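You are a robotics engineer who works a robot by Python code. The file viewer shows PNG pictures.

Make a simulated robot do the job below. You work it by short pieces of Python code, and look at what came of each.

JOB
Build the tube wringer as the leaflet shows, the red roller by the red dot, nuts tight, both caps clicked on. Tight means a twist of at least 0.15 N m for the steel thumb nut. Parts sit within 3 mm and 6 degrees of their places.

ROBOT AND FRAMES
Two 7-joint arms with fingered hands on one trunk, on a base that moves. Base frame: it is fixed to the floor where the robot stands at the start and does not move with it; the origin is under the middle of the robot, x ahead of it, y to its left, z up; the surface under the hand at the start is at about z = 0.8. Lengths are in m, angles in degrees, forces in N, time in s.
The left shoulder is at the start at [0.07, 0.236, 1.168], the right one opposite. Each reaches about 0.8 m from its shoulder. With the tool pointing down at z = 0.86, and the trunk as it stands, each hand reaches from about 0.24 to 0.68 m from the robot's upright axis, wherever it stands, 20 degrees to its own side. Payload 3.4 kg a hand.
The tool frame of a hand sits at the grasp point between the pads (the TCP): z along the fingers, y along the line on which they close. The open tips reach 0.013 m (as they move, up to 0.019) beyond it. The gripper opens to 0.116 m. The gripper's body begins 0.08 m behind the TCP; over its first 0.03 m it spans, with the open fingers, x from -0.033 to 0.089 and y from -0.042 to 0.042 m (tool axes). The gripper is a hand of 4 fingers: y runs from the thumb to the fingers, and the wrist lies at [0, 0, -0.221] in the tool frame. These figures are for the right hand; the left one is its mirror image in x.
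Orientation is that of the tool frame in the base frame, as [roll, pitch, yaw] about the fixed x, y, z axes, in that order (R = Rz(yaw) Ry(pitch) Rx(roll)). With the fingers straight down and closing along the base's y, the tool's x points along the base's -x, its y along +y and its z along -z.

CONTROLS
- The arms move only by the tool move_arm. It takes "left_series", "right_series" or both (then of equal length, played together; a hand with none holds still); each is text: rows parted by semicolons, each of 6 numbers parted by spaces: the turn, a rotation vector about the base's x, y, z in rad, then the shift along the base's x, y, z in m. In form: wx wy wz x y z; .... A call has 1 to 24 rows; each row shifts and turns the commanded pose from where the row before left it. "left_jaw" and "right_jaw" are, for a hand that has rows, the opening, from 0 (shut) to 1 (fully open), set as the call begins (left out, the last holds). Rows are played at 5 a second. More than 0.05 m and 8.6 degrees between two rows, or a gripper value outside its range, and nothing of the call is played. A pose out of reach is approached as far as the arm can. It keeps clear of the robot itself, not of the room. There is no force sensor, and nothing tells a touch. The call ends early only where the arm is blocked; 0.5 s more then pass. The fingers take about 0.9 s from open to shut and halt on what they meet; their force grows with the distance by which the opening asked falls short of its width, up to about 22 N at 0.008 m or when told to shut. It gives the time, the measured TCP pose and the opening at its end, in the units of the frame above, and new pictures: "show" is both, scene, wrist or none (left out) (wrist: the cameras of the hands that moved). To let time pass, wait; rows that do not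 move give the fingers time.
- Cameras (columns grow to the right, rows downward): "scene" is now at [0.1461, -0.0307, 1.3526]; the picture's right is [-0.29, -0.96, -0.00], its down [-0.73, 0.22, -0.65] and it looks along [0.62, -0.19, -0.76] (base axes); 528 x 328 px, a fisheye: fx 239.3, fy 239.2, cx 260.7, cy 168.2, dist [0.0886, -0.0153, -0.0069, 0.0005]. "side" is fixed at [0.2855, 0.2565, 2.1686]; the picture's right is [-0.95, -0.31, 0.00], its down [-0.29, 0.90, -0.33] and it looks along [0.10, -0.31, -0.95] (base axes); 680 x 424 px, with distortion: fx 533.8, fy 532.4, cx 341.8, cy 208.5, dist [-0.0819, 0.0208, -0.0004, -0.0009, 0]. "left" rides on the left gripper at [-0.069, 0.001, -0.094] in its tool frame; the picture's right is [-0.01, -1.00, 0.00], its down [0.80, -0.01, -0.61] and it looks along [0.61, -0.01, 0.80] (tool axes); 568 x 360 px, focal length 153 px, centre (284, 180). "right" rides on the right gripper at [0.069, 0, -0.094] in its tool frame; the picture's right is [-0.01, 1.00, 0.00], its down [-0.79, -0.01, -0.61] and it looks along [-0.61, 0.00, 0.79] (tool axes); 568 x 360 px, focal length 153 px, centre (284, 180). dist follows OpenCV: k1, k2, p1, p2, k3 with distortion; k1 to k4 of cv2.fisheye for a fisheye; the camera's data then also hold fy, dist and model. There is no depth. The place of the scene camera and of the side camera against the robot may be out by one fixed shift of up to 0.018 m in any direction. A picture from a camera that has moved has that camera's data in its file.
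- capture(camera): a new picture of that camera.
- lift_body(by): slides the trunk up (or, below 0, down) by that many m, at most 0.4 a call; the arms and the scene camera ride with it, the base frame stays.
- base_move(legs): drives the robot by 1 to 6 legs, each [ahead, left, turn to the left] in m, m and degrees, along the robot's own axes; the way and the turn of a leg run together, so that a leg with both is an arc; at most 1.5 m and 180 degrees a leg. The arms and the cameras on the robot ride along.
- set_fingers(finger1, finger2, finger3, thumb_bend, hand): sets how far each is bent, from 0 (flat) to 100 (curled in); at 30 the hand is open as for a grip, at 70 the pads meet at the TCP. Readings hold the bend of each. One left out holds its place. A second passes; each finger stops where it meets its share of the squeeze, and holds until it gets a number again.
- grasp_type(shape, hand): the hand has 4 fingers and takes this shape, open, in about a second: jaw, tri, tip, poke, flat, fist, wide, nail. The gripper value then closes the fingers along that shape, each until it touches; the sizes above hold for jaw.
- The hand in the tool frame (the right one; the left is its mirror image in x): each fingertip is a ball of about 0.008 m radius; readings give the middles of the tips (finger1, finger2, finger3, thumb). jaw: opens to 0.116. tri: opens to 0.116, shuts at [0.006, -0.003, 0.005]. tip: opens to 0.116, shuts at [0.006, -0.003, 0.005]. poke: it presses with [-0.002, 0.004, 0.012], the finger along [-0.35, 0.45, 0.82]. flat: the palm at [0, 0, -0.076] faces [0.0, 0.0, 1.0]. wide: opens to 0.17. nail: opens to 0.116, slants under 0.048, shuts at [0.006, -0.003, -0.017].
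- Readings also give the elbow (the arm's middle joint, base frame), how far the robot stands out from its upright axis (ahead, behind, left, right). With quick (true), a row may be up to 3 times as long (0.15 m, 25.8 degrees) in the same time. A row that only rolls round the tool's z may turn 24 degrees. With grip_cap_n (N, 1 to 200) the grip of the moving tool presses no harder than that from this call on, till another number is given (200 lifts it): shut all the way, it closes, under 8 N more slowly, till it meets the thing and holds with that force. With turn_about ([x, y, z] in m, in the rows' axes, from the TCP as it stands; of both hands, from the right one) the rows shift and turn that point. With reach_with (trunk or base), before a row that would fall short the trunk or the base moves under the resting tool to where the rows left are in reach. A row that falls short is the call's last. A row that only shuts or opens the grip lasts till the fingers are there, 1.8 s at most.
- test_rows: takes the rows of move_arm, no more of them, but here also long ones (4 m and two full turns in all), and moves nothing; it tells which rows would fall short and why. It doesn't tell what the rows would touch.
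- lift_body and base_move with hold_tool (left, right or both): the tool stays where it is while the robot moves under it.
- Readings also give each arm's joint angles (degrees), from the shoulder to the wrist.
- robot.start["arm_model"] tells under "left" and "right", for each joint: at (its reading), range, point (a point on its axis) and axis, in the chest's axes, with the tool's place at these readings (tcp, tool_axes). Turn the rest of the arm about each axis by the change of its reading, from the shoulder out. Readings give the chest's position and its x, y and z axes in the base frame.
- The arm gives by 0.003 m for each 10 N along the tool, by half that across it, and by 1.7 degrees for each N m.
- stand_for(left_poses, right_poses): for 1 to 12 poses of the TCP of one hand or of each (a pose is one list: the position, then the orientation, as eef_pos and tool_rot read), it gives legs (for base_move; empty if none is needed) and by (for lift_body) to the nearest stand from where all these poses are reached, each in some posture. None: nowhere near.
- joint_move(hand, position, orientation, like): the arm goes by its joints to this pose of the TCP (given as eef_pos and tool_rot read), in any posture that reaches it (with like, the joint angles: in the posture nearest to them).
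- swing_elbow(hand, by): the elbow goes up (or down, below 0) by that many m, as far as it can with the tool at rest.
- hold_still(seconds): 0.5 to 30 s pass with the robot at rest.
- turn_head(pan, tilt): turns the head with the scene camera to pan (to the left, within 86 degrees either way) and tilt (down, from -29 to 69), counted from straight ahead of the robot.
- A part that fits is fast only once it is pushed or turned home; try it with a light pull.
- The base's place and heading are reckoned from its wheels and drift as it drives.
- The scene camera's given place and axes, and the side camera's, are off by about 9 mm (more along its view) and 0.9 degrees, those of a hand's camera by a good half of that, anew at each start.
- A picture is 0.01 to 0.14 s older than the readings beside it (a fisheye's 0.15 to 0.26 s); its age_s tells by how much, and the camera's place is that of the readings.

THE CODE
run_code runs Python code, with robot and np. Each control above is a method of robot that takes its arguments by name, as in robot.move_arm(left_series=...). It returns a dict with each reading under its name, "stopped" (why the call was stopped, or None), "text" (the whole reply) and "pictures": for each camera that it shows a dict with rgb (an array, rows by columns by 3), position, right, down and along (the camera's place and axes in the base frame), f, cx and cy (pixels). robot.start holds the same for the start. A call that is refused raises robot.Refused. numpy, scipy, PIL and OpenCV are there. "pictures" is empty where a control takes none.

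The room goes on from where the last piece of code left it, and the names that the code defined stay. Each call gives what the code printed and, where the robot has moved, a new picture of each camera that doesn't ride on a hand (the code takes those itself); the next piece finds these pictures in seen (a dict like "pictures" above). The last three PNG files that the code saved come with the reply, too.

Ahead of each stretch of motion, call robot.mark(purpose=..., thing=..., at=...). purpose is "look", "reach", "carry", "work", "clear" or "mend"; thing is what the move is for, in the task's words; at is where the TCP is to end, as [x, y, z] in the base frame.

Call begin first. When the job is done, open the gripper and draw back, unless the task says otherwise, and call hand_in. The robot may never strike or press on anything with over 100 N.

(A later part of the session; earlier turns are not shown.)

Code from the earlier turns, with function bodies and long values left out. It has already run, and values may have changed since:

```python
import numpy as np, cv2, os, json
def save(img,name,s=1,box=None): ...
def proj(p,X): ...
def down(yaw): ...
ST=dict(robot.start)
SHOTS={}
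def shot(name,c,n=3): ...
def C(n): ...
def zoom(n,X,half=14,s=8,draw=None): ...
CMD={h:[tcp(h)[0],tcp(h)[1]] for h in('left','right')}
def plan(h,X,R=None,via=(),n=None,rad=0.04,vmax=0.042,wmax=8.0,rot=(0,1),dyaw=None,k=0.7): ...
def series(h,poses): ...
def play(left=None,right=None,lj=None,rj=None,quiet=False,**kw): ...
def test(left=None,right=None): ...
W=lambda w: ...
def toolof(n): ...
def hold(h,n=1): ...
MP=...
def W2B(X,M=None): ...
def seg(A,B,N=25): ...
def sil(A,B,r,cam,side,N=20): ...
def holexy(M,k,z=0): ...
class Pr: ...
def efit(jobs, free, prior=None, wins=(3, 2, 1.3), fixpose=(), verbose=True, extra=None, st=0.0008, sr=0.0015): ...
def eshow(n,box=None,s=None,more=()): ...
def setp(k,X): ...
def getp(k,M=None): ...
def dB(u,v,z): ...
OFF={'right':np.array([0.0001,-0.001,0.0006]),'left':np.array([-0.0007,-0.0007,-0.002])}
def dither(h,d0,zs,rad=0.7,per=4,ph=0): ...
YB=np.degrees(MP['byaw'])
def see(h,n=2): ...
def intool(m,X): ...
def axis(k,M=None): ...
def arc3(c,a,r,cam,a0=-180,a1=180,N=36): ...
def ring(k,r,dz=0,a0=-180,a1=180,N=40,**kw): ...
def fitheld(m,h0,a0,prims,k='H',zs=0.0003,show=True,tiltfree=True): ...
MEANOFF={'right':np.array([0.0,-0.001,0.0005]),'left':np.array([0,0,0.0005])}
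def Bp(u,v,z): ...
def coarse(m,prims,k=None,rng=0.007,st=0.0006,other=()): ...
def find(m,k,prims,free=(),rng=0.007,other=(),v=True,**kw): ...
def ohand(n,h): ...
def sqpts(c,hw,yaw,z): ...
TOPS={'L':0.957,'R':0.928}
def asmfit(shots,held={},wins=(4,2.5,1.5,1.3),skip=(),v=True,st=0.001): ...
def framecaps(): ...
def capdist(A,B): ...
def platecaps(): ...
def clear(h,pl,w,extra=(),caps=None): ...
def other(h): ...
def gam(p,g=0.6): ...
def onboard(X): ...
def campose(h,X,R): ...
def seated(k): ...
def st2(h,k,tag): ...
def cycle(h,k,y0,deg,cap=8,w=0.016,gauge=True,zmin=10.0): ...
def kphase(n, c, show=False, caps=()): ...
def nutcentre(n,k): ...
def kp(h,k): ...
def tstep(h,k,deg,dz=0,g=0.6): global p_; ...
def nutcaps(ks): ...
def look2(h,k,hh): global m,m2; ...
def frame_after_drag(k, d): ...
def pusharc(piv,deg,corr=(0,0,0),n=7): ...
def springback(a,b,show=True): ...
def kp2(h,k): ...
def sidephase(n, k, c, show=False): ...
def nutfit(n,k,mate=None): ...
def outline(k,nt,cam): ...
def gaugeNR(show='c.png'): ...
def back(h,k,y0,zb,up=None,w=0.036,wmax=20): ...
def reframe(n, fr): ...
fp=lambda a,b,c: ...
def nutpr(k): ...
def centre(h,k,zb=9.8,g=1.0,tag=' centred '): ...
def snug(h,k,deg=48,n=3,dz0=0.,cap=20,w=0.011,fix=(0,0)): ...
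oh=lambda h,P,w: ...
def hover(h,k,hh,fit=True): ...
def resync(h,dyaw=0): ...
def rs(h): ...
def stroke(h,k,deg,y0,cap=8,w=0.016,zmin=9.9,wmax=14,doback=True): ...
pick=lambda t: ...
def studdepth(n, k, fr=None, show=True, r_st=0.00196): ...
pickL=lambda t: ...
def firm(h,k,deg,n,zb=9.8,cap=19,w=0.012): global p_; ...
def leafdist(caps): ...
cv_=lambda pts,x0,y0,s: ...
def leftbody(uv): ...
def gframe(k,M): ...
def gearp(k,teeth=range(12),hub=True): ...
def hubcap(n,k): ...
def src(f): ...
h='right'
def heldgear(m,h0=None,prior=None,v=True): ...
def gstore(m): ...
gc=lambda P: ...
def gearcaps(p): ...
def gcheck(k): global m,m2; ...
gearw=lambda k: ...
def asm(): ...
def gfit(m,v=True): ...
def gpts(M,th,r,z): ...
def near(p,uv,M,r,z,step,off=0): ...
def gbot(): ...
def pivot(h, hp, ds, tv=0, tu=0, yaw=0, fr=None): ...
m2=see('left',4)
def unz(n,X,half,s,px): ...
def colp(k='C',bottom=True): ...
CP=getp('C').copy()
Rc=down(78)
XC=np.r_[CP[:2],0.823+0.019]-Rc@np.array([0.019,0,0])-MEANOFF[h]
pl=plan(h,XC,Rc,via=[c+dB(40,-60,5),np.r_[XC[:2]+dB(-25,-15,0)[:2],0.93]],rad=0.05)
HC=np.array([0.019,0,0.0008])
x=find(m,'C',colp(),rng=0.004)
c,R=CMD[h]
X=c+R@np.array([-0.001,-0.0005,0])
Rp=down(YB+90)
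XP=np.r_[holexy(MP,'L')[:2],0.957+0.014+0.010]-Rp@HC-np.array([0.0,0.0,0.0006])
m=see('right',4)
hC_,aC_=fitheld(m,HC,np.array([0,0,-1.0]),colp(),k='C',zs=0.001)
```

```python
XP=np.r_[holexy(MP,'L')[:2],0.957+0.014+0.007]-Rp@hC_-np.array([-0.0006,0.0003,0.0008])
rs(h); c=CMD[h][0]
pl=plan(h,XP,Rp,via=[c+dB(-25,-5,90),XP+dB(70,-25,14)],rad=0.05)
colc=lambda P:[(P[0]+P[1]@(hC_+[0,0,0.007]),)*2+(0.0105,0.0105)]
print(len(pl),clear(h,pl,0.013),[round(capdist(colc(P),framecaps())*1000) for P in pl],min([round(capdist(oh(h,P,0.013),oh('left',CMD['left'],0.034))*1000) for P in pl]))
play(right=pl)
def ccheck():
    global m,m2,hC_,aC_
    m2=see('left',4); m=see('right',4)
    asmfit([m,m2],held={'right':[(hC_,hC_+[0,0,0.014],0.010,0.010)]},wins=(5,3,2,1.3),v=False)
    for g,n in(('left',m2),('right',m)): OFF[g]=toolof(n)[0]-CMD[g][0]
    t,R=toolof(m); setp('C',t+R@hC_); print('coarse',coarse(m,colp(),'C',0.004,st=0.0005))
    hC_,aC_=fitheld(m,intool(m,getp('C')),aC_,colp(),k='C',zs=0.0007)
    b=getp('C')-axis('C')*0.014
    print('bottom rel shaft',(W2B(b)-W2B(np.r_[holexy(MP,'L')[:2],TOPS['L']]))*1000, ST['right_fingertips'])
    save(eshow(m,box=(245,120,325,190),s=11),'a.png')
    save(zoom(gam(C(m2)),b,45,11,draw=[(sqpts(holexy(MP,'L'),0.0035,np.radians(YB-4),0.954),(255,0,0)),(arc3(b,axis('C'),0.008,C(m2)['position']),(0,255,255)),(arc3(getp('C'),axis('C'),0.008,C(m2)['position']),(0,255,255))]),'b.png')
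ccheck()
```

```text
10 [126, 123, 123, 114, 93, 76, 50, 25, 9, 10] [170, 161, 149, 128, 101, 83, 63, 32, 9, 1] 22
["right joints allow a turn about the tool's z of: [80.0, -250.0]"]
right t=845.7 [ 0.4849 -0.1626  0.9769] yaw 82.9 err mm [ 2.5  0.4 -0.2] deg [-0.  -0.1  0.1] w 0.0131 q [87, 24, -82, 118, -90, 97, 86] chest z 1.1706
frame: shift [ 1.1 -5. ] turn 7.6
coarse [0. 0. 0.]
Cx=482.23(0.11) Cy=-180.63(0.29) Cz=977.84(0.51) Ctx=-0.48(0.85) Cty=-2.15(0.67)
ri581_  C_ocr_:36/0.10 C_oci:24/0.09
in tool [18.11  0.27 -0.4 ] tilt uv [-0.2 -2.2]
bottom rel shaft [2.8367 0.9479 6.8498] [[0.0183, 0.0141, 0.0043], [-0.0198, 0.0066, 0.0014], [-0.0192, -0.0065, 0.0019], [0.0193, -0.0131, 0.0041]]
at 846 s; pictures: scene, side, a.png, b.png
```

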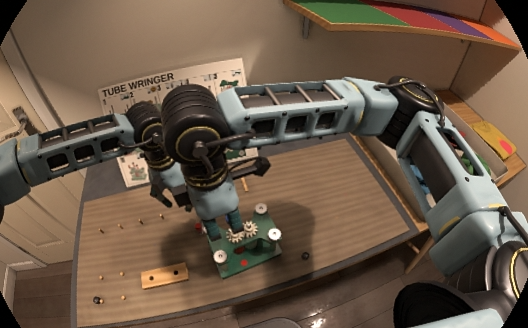

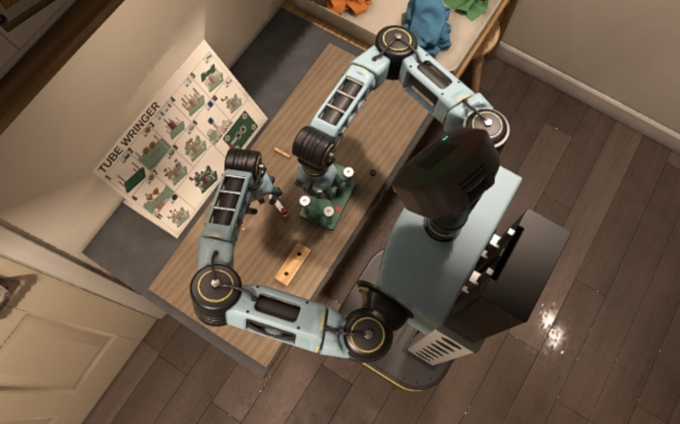

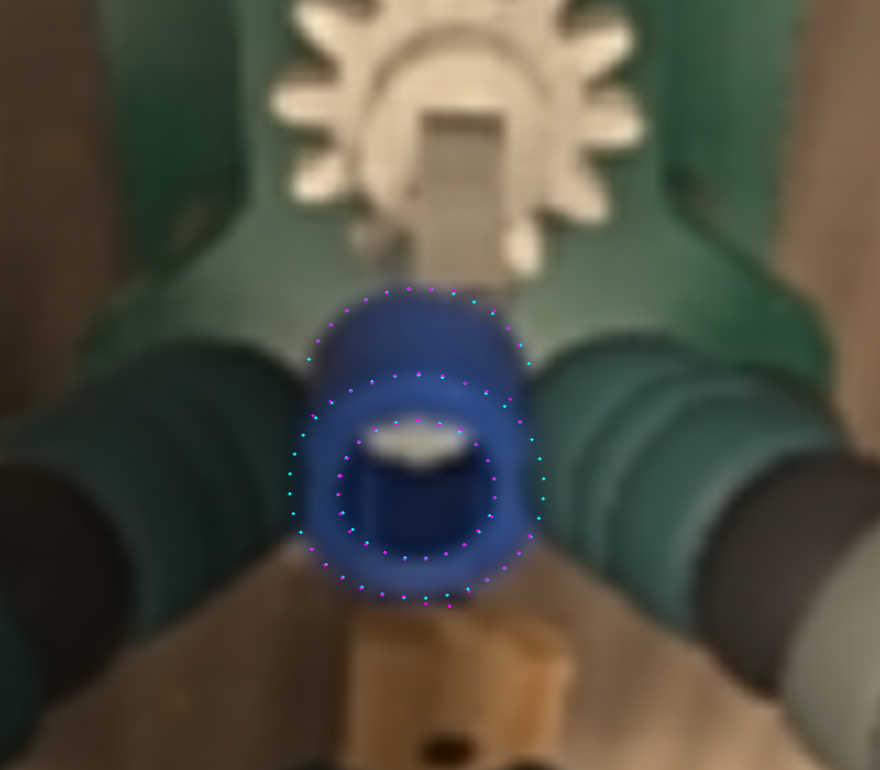

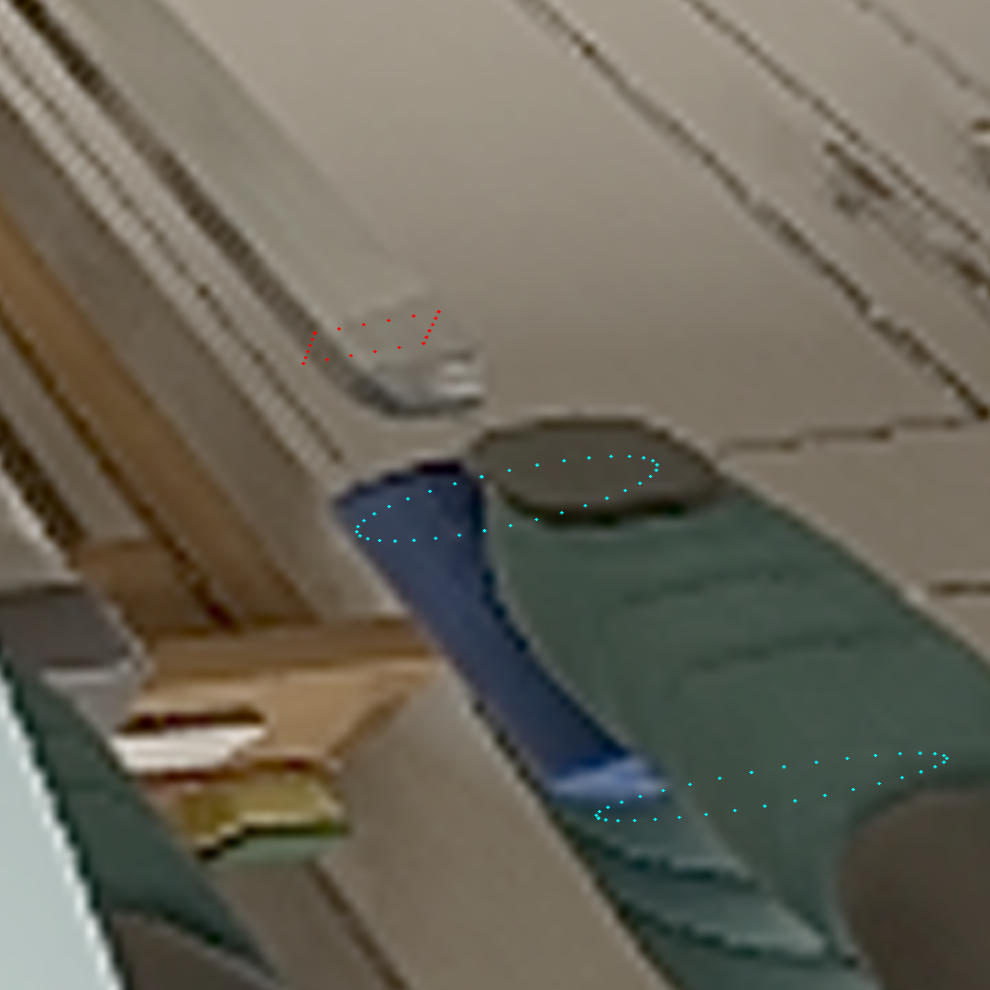

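```python
rs(h)
c,R=CMD[h]
pl=[(c+dB(-2.6,-1.9,-2.0),R)]+dither(h,(-3.0,-2.0),[-5,-8,-11,-14,-17.5],rad=0.4)
play(right=pl)
ccheck()
```

```text
["right joints allow a turn about the tool's z of: [90.0, -250.0]"]
right t=847.5 [ 0.4801 -0.1639  0.9595] yaw 83.1 err mm [ 0.9  0.7 -0.1] deg [-0.1  0.1  0.3] w 0.0131 q [85, 25, -84, 119, -92, 96, 86] chest z 1.1705
frame: shift [ 1.9 -4.2] turn 7.2
coarse [0. 0. 0.]
Cx=478.24(0.12) Cy=-181.29(0.31) Cz=960.70(0.52) Ctx=-0.77(0.86) Cty=-2.11(0.74)
ri583_  C_ocr_:37/0.12 C_oci:20/0.23
in tool [17.89  0.25 -0.05] tilt uv [-0.5 -2.2]
bottom rel shaft [ -1.7479  -1.0893 -10.2874] [[0.0183, 0.0141, 0.0043], [-0.0198, 0.0066, 0.0014], [-0.0192, -0.0065, 0.0019], [0.0193, -0.0131, 0.0041]]
at 847 s; pictures: scene, side, a.png, b.png
```

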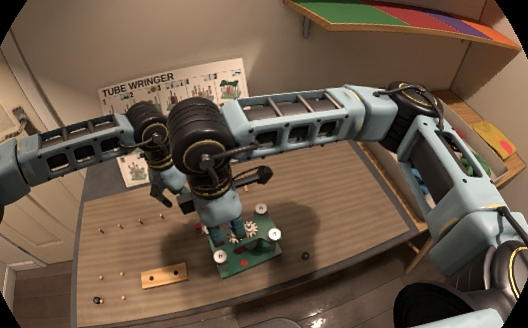

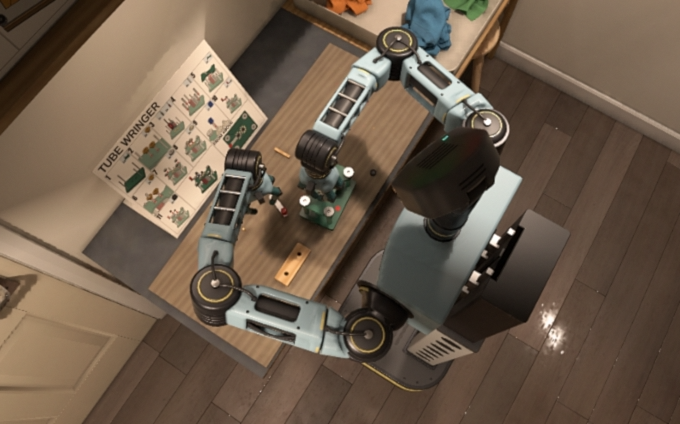

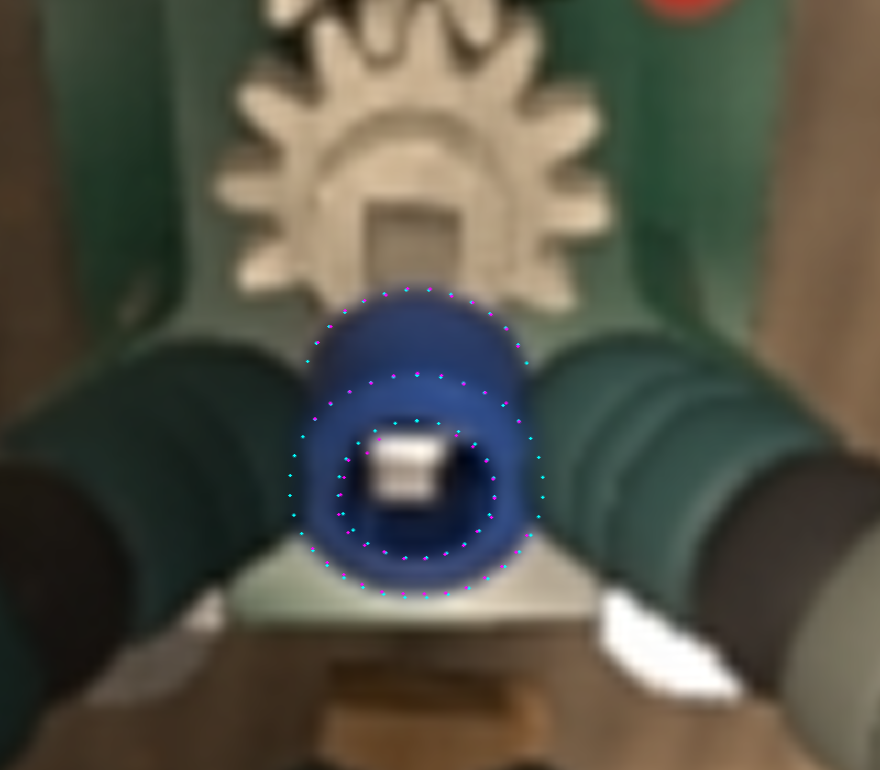

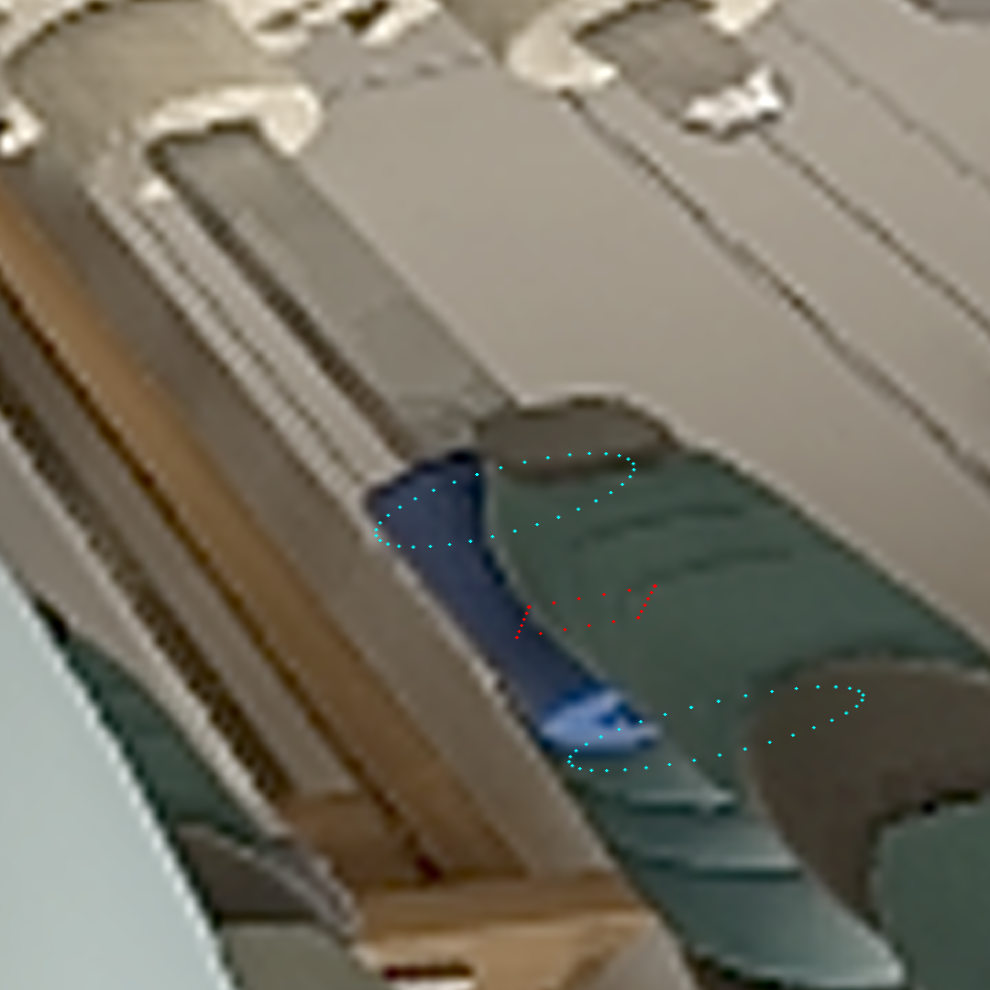

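```python
rs(h)
play(right=plan(h,CMD[h][0]+dB(0.8,0.9,-24.3),n=4,k=0.5))
m2=see('left',3); save(zoom(gam(C(m2)),Bp(0,0.0155,0.93),45,11),'b.png')
robot.mark(purpose='clear',thing='blue collar',at=(CMD[h][0]+[0,0,0.045]).tolist())
play(right=hold(h,2),rj=W(0.022),quiet=True)
play(right=plan(h,CMD[h][0]+dB(0,0,44),n=3,k=0.4))
m2=see('left',4); m=see('right',4)
save(zoom(gam(C(m2)),Bp(0,0.005,0.93),50,11),'c.png')
save(zoom(gam(C(m)),Bp(0,0.005,0.93),45,11),'a.png')
```

```text
["right joints allow a turn about the tool's z of: [90.0, -250.0]"]
right t=848.7 [ 0.4811 -0.163   0.9352] yaw 83.1 err mm [ 1.   0.8 -0.1] deg [-0.1  0.1  0.3] w 0.0131 q [83, 26, -86, 119, -95, 94, 86] chest z 1.1706
["right joints allow a turn about the tool's z of: [90.0, -250.0]"]
["right joints allow a turn about the tool's z of: [80.0, -250.0]"]
right t=851.4 [ 0.4785 -0.1628  0.9796] yaw 83.1 err mm [-1.6  1.   0.3] deg [-0.  -0.   0.3] w 0.0229 q [87, 25, -81, 119, -89, 98, 87] chest z 1.1705
at 851 s; pictures: scene, side, b.png, c.png, a.png
```

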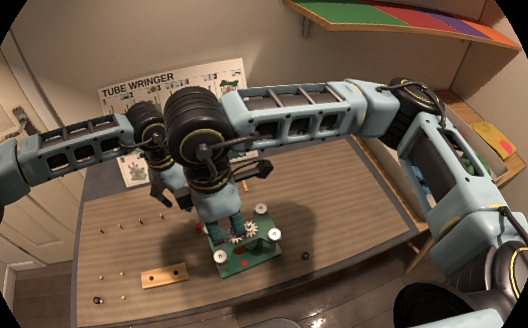

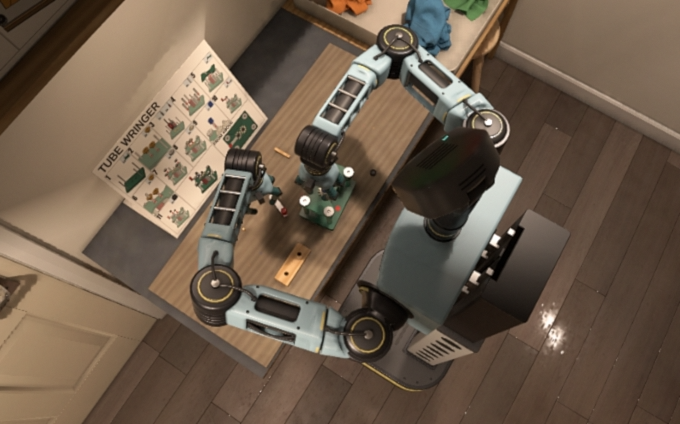

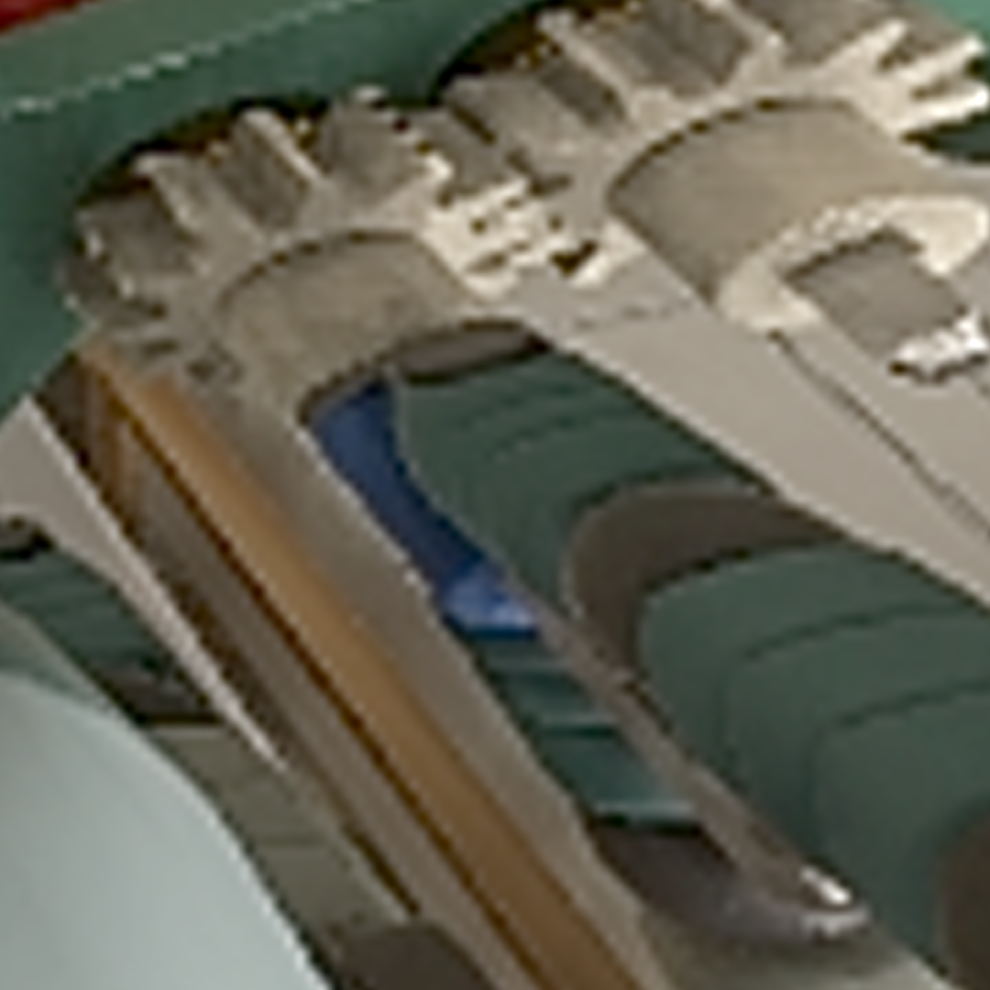

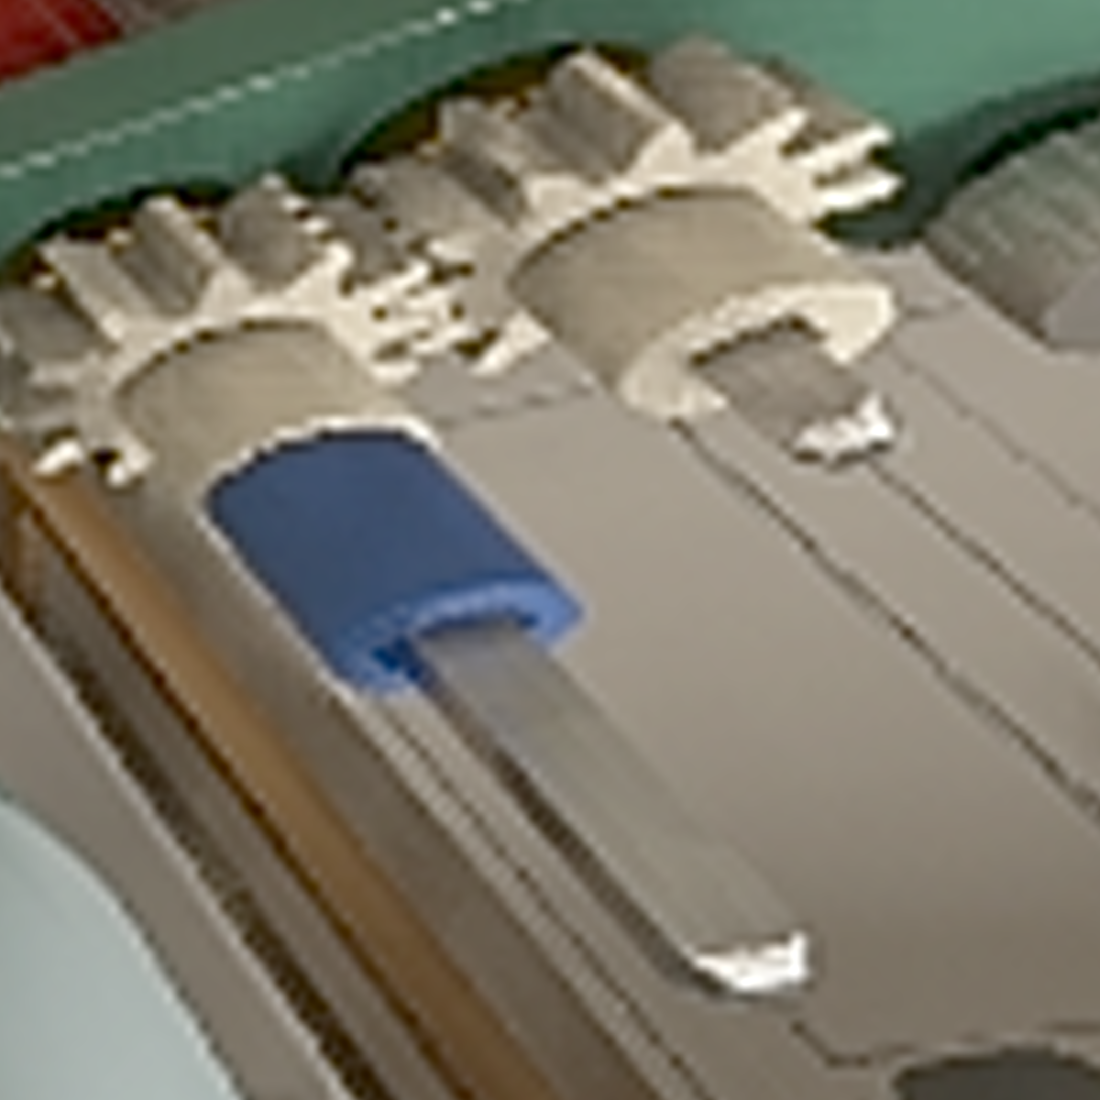

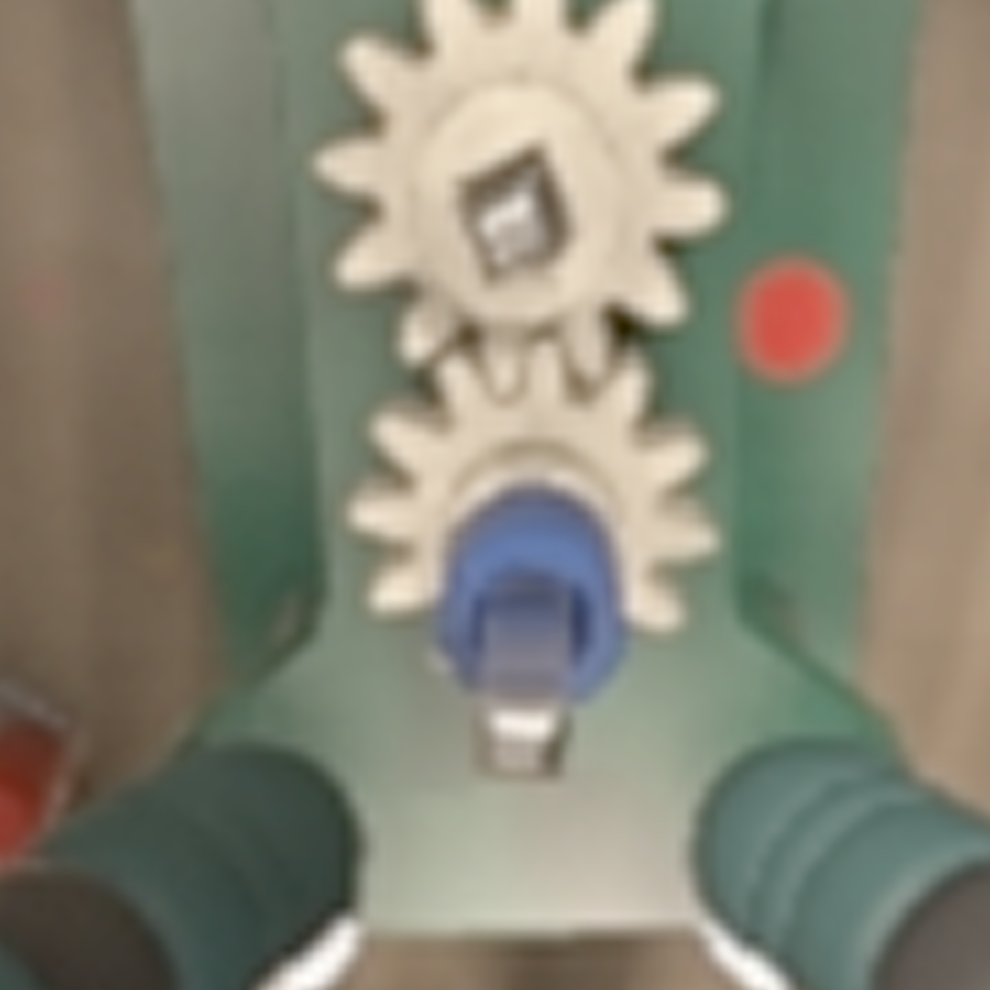

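```python
colw=[(np.r_[holexy(MP,'L')[:2],0.922],np.r_[holexy(MP,'L')[:2],0.928],0.0085,0.0085)]
asmfit([m,m2],wins=(3,2,1.3),v=False)
for g,n in(('left',m2),('right',m)): OFF[g]=toolof(n)[0]-CMD[g][0]
setp('K',[0.6177,-0.1547,0.8228]); MP.update(Kyaw=np.radians(143.4),Ktx=0,Kty=0,khr=0.010,kh=0.014,kaw=0.006,kat=0.0045,kL=0.0535,kr=0.0065,kz=0.017,ksq=0.004)
def kpt(M,x,y,z):
    P,e1,e2,a=gframe('K',M); return P+e1*x+e2*y+a*z
def crankp(arm=True,knob=True,sq=True):
    o=[ring('K','khr',N=36,feat='Y',sig=0.6)]
    if sq:
        def s_(M,c,i):
            P,e1,e2,a=gframe('K',M); th=i*np.pi/2; d=e1*np.cos(th)+e2*np.sin(th); n=np.cross(a,d); return seg(P+d*M['ksq']-n*0.0027,P+d*M['ksq']+n*0.0027,6)
        o+=[Pr('Ksq',lambda M,c,i=i:s_(M,c,i),'Y',own=True,sig=0.5) for i in range(4)]
    if knob:
        o.append(Pr('knobtop',lambda M,c:arc3(kpt(M,M['kL'],0,M['kz']),axis('K',M),M['kr'],c,-100,100,20),own=True,sig=0.6))
        o+=[Pr('knobside',lambda M,c,s=s:sil(kpt(M,M['kL'],0,M['kz']-0.002),kpt(M,M['kL'],0,-0.006),M['kr'],c,s,12),own=True,sig=0.6) for s in(1,-1)]
    if arm:
        o+=[Pr('arm',lambda M,c,s=s:seg(kpt(M,0.016,s*M['kaw'],M['kat']-M['kh']),kpt(M,0.042,s*M['kaw'],M['kat']-M['kh']),14),'Y',own=True,sig=0.6) for s in(1,-1)]
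    return o
ns=[m2,'le575_','ri576_','ri572_','ri577_']
efit({n:(crankp(arm=False,sq=n.startswith('le')),(),ohand(n,other(SHOTS[n]['cam']))+asm()+platecaps()) for n in ns},['Kx','Ky','Kz','Kyaw','khr','kL','kr','kz','ksq'],prior=dict(Kyaw=0.1,Kz=(0.8228,0.0005)),wins=(3,2,1.5),st=0.0005,sr=0.001)
Kc=kpt(MP,0.027,0,0)
ims=[eshow(n,box=np.r_[proj(C(n),Kc)[0]-42,proj(C(n),Kc)[0]+42].round(),s=7,more=[pr.fn(MP,C(n)['position']) for pr in crankp()[-2:]]) for n in (m2,'ri576_','ri572_','ri577_')]
save(np.vstack([np.hstack(ims[:2]),np.hstack(ims[2:])]),'a.png')
CA=onboard(np.array([0.381,-0.307,0.82])); CB=onboard(np.array([0.524,0.18,0.82])); print(CA,CB)
shot('sc_b','scene',4); shot('si_b','side',4)
ims=[zoom(gam(C(n)),CA,16,13) for n in (m,'ri572_','ri560_','sc_b','si_b',m2)]
save(np.vstack([np.hstack(ims[:3]),np.hstack(ims[3:])]),'b.png')
```

```text
frame: shift [ 1.4 -4.3] turn 7.5
Kx=618.04(0.31) Ky=-153.88(0.31) Kz=822.62(0.40) Kyaw=143.71(0.32) khr=10.20(0.09) kL=53.30(0.29) kr=7.39(0.21) kz=18.74(0.55) ksq=3.83(0.12)
le585_ pert [-0.26  0.02  0.19] [0.   0.01 0.  ] sd [0.35 0.33 0.45] K_okhr:36/0.09 Ksq:24/0.17 knobtop:11/0.09 knobside:11/0.59
le575_ pert [-0.31  0.09  0.17] [0.   0.02 0.  ] sd [0.35 0.33 0.45] K_okhr:36/0.13 Ksq:24/0.18 knobtop:11/0.11 knobside:11/0.67
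ri576_ pert [ 0.76 -0.49  0.11] [-0.03 -0.04 -0.03] sd [0.39 0.37 0.46] K_okhr:34/0.18 knobtop:20/0.19 knobside:21/0.16
ri572_ pert [-0.14  0.58  0.15] [0.04 0.01 0.02] sd [0.4  0.39 0.46] K_okhr:35/0.26 knobtop:20/0.31 knobside:21/0.32
ri577_ pert [-0.05 -0.22 -0.44] [-0.03 -0.01  0.01] sd [0.43 0.48 0.42] knobtop:12/0.31 knobside:9/0.14
[ 0.3866 -0.3053  0.82  ] [0.523  0.1837 0.82  ]
at 851 s; pictures: a.png, b.png
```

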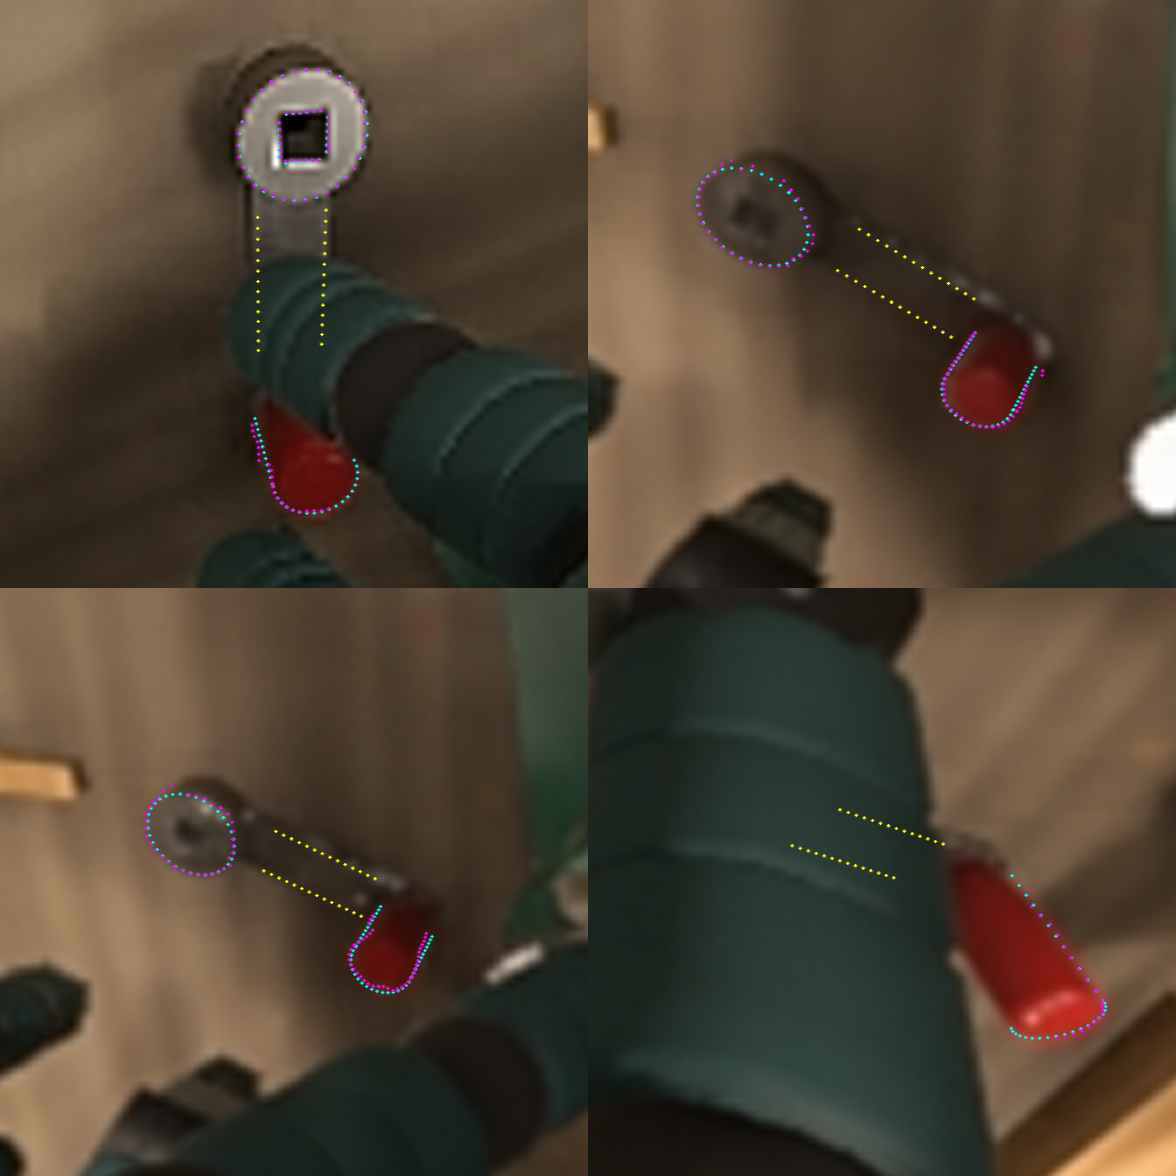

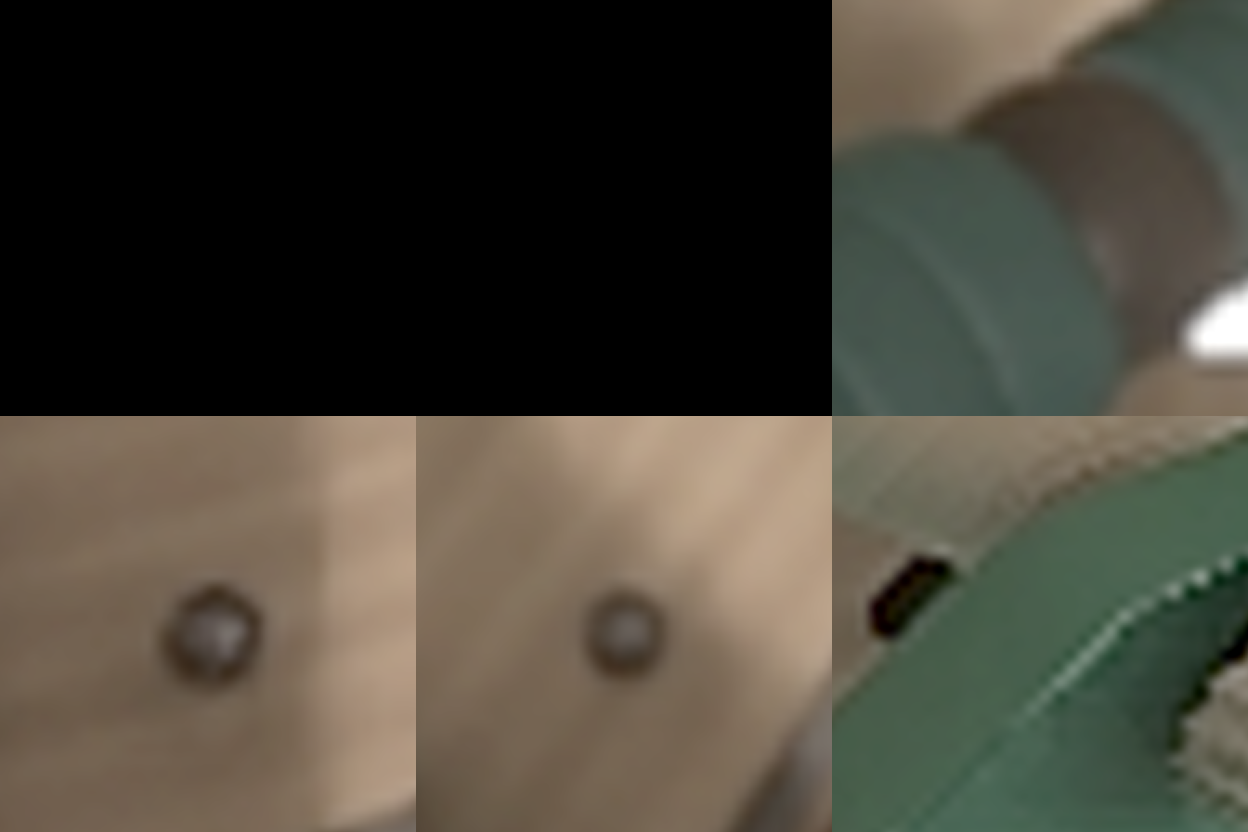

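```python
MP.update(kaw=0.007,kat=0.005,kr=0.0072)
_asm1=asm
EXTRA=list(colw)
def asm(): return _asm1()+EXTRA
HK=np.array([-0.026,0.0002,0.0013])
Rk=down(np.degrees(MP['Kyaw'])-180); XK=getp('K')-Rk@HK
rs('left'); rs('right')
XKh=XK+[0,0,0.019]-OFF['left']*[1,1,0.5]
print(XK,clear('left',[(XK,Rk)],0.03),round(capdist(oh('left',(XK,Rk),0.03),framecaps()+platecaps())*1000))
c=CMD['right'][0]; Ra=down(-12); XA=np.r_[CA[:2],0.902]-Ra@np.array([0.019,0,0])
plr=plan('right',XA,Ra,via=[np.r_[(0.45*c+0.55*XA)[:2]+[0.01,0],0.972]],rad=0.04,dyaw=-95,wmax=13)
pll=plan('left',XKh,Rk,via=[np.r_[XKh[:2],0.875]],n=len(plr)-3,rad=0.025)
pll=hold('left',3)+pll
print(len(plr),clear('right',plr,0.026),clear('left',pll,0.03),[round(capdist(oh('right',a,0.026),oh('left',b,0.03))*1000) for a,b in zip(plr,pll)])
test(left=pll,right=plr)
q=campose('right',XA,Ra); print(proj(q,np.r_[holexy(MP,'L')[:2],0.957]),proj(q,np.r_[holexy(MP,'L')[:2],0.98]),proj(q,CA))
```

```text
[ 0.597  -0.1387  0.8239] [21] 21
10 [15, 12, 15, 23, 31, 24, 9, 5, 11, 15] [51, 51, 51, 46, 37, 27, 19, 16, 16, 17] [61, 75, 96, 110, 120, 128, 131, 135, 143, 148]
every row is in reach
left fingertips at the last pose, as now bent (base frame): [[0.627, -0.129, 0.839], [0.596, -0.107, 0.84], [0.566, -0.147, 0.839], [0.596, -0.169, 0.84]]
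right fingertips at the last pose, as now bent (base frame): [[0.39, -0.287, 0.899], [0.428, -0.294, 0.898], [0.42, -0.331, 0.898], [0.383, -0.324, 0.899]]
[[492.4333 285.6549]] [[537.1193 333.3419]] [[282.9531 125.8148]]
at 851 s; pictures: scene, side
```

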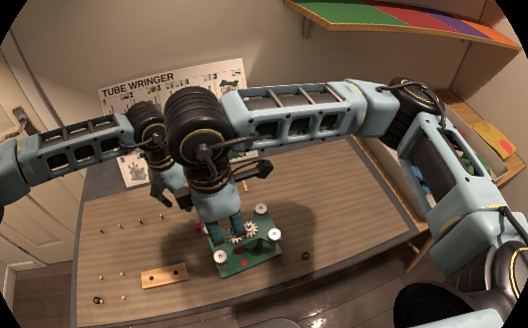

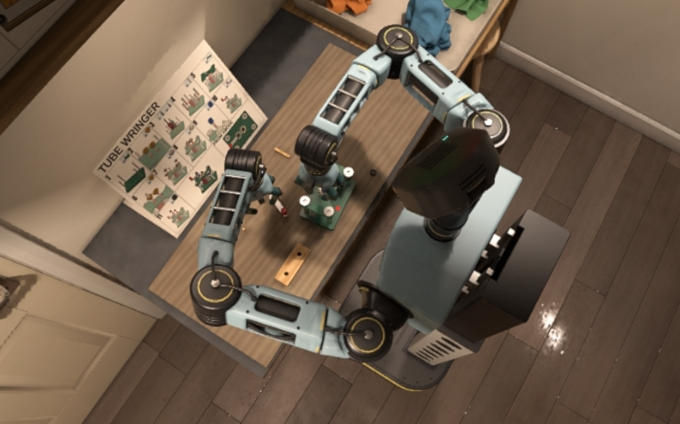

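```python
XA[2]=0.912
plr=plan('right',XA,Ra,via=[np.r_[(0.25*c+0.75*XA)[:2]+[0.006,0],0.968]],rad=0.035,dyaw=-95,wmax=12)
pll=hold('left',3)+plan('left',XKh,Rk,via=[np.r_[XKh[:2],0.875]],n=len(plr)-3,rad=0.025)
print(len(plr),clear('right',plr,0.026))
tx=robot.test_rows(left_series=series('left',pll),right_series=series('right',plr))['text']; print(tx[:200])
if tx.startswith('every') and min(clear('right',plr,0.026))>9:
    robot.mark(purpose='reach',thing='crank',at=XK.tolist())
    play(left=pll,right=plr,lj=W(0.030),rj=W(0.026),quick=True)
    m2=see('left',4); m=see('right',4)
    asmfit([m,m2],wins=(5,3,2,1.3))
    for g,n in(('left',m2),('right',m)): OFF[g]=toolof(n)[0]-CMD[g][0]
    print(coarse(m2,crankp(arm=False),'K',0.005))
    efit({m2:(crankp(),)},['Kx','Ky','Kyaw','khr','kL','kr','kz','ksq','kaw'],prior=dict(Kyaw=0.1,kL=0.0007,kz=0.001,kr=0.0005),wins=(2,1.5,1.2),fixpose=[m2])
    print(intool(m2,getp('K'))*1000,intool(m2,kpt(MP,MP['kL'],0,0))*1000)
    save(eshow(m2,box=(235,105,335,225),s=9),'a.png'); save(C(m)['rgb'],'b.png',2); save(zoom(gam(C(m)),CA,20,20),'c.png')
```

```text
11 [15, 13, 10, 21, 34, 41, 33, 21, 15, 18, 20]
every row is in reach
left fingertips at the last pose, as now bent (base frame): [[0.626, -0.129, 0.839], [0.596, -0.107, 0.839], [0.566, -0.147, 0.839], [0.596, -0.169, 0.84]]
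right fingertips at th
["left joints allow a turn about the tool's z of: [130.0, -210.0]", "right joints allow a turn about the tool's z of: [0.0, -330.0]"]
left t=854.8 [ 0.5958 -0.1391  0.8427] yaw -36.1 err mm [-0.9 -0.5 -0.3] deg [-0.   0.3  0.2] w 0.0303 q [92, 17, -111, 91, -88, 70, -39] chest z 1.1723
right t=854.8 [ 0.4072 -0.3074  0.9136] yaw -11.6 err mm [2.  1.8 1.6] deg [0.1 0.3 0.4] w 0.0271 q [76, 65, -85, 142, -99, 90, 165] chest z 1.1723
bx=477.81(0.77) by=-195.48(0.82) byaw=-6.76(0.18)
ri588_ pert [ 0.14 -0.73 -0.23] [-0.04  0.04 -0.03] sd [0.76 0.79 0.44] pw:15/0.22 pa:1/0.80 pb:10/0.20 psh:13/0.16 eu-1:60/0.11 ev1:20/0.40 ev-1:2/0.09
le587_ pert [-0.14  0.73 -0.46] [ 0.04 -0.02 -0.01] sd [0.76 0.79 0.24] pa:2/0.51 psh:11/0.15 eu1:23/0.17 eu-1:13/0.64 ev-1:21/0.14
frame: shift [ 1.3 -4.3] turn 7.6
[-0.0002 -0.0002  0.    ]
Kx=617.87(0.10) Ky=-154.02(0.12) Kyaw=143.91(0.19) khr=10.00(0.11) kL=53.30(0.57) kr=7.51(0.13) kz=18.82(0.63) ksq=3.76(0.12) kaw=7.05(0.18)
le587_  K_okhr:36/0.11 Ksq:24/0.28 knobtop:20/0.11 knobside:24/0.15 arm:28/0.15
[-26.982    1.3759  19.8706] [26.3168  1.282  20.1827]
at 855 s; pictures: scene, side, a.png, b.png, c.png
```

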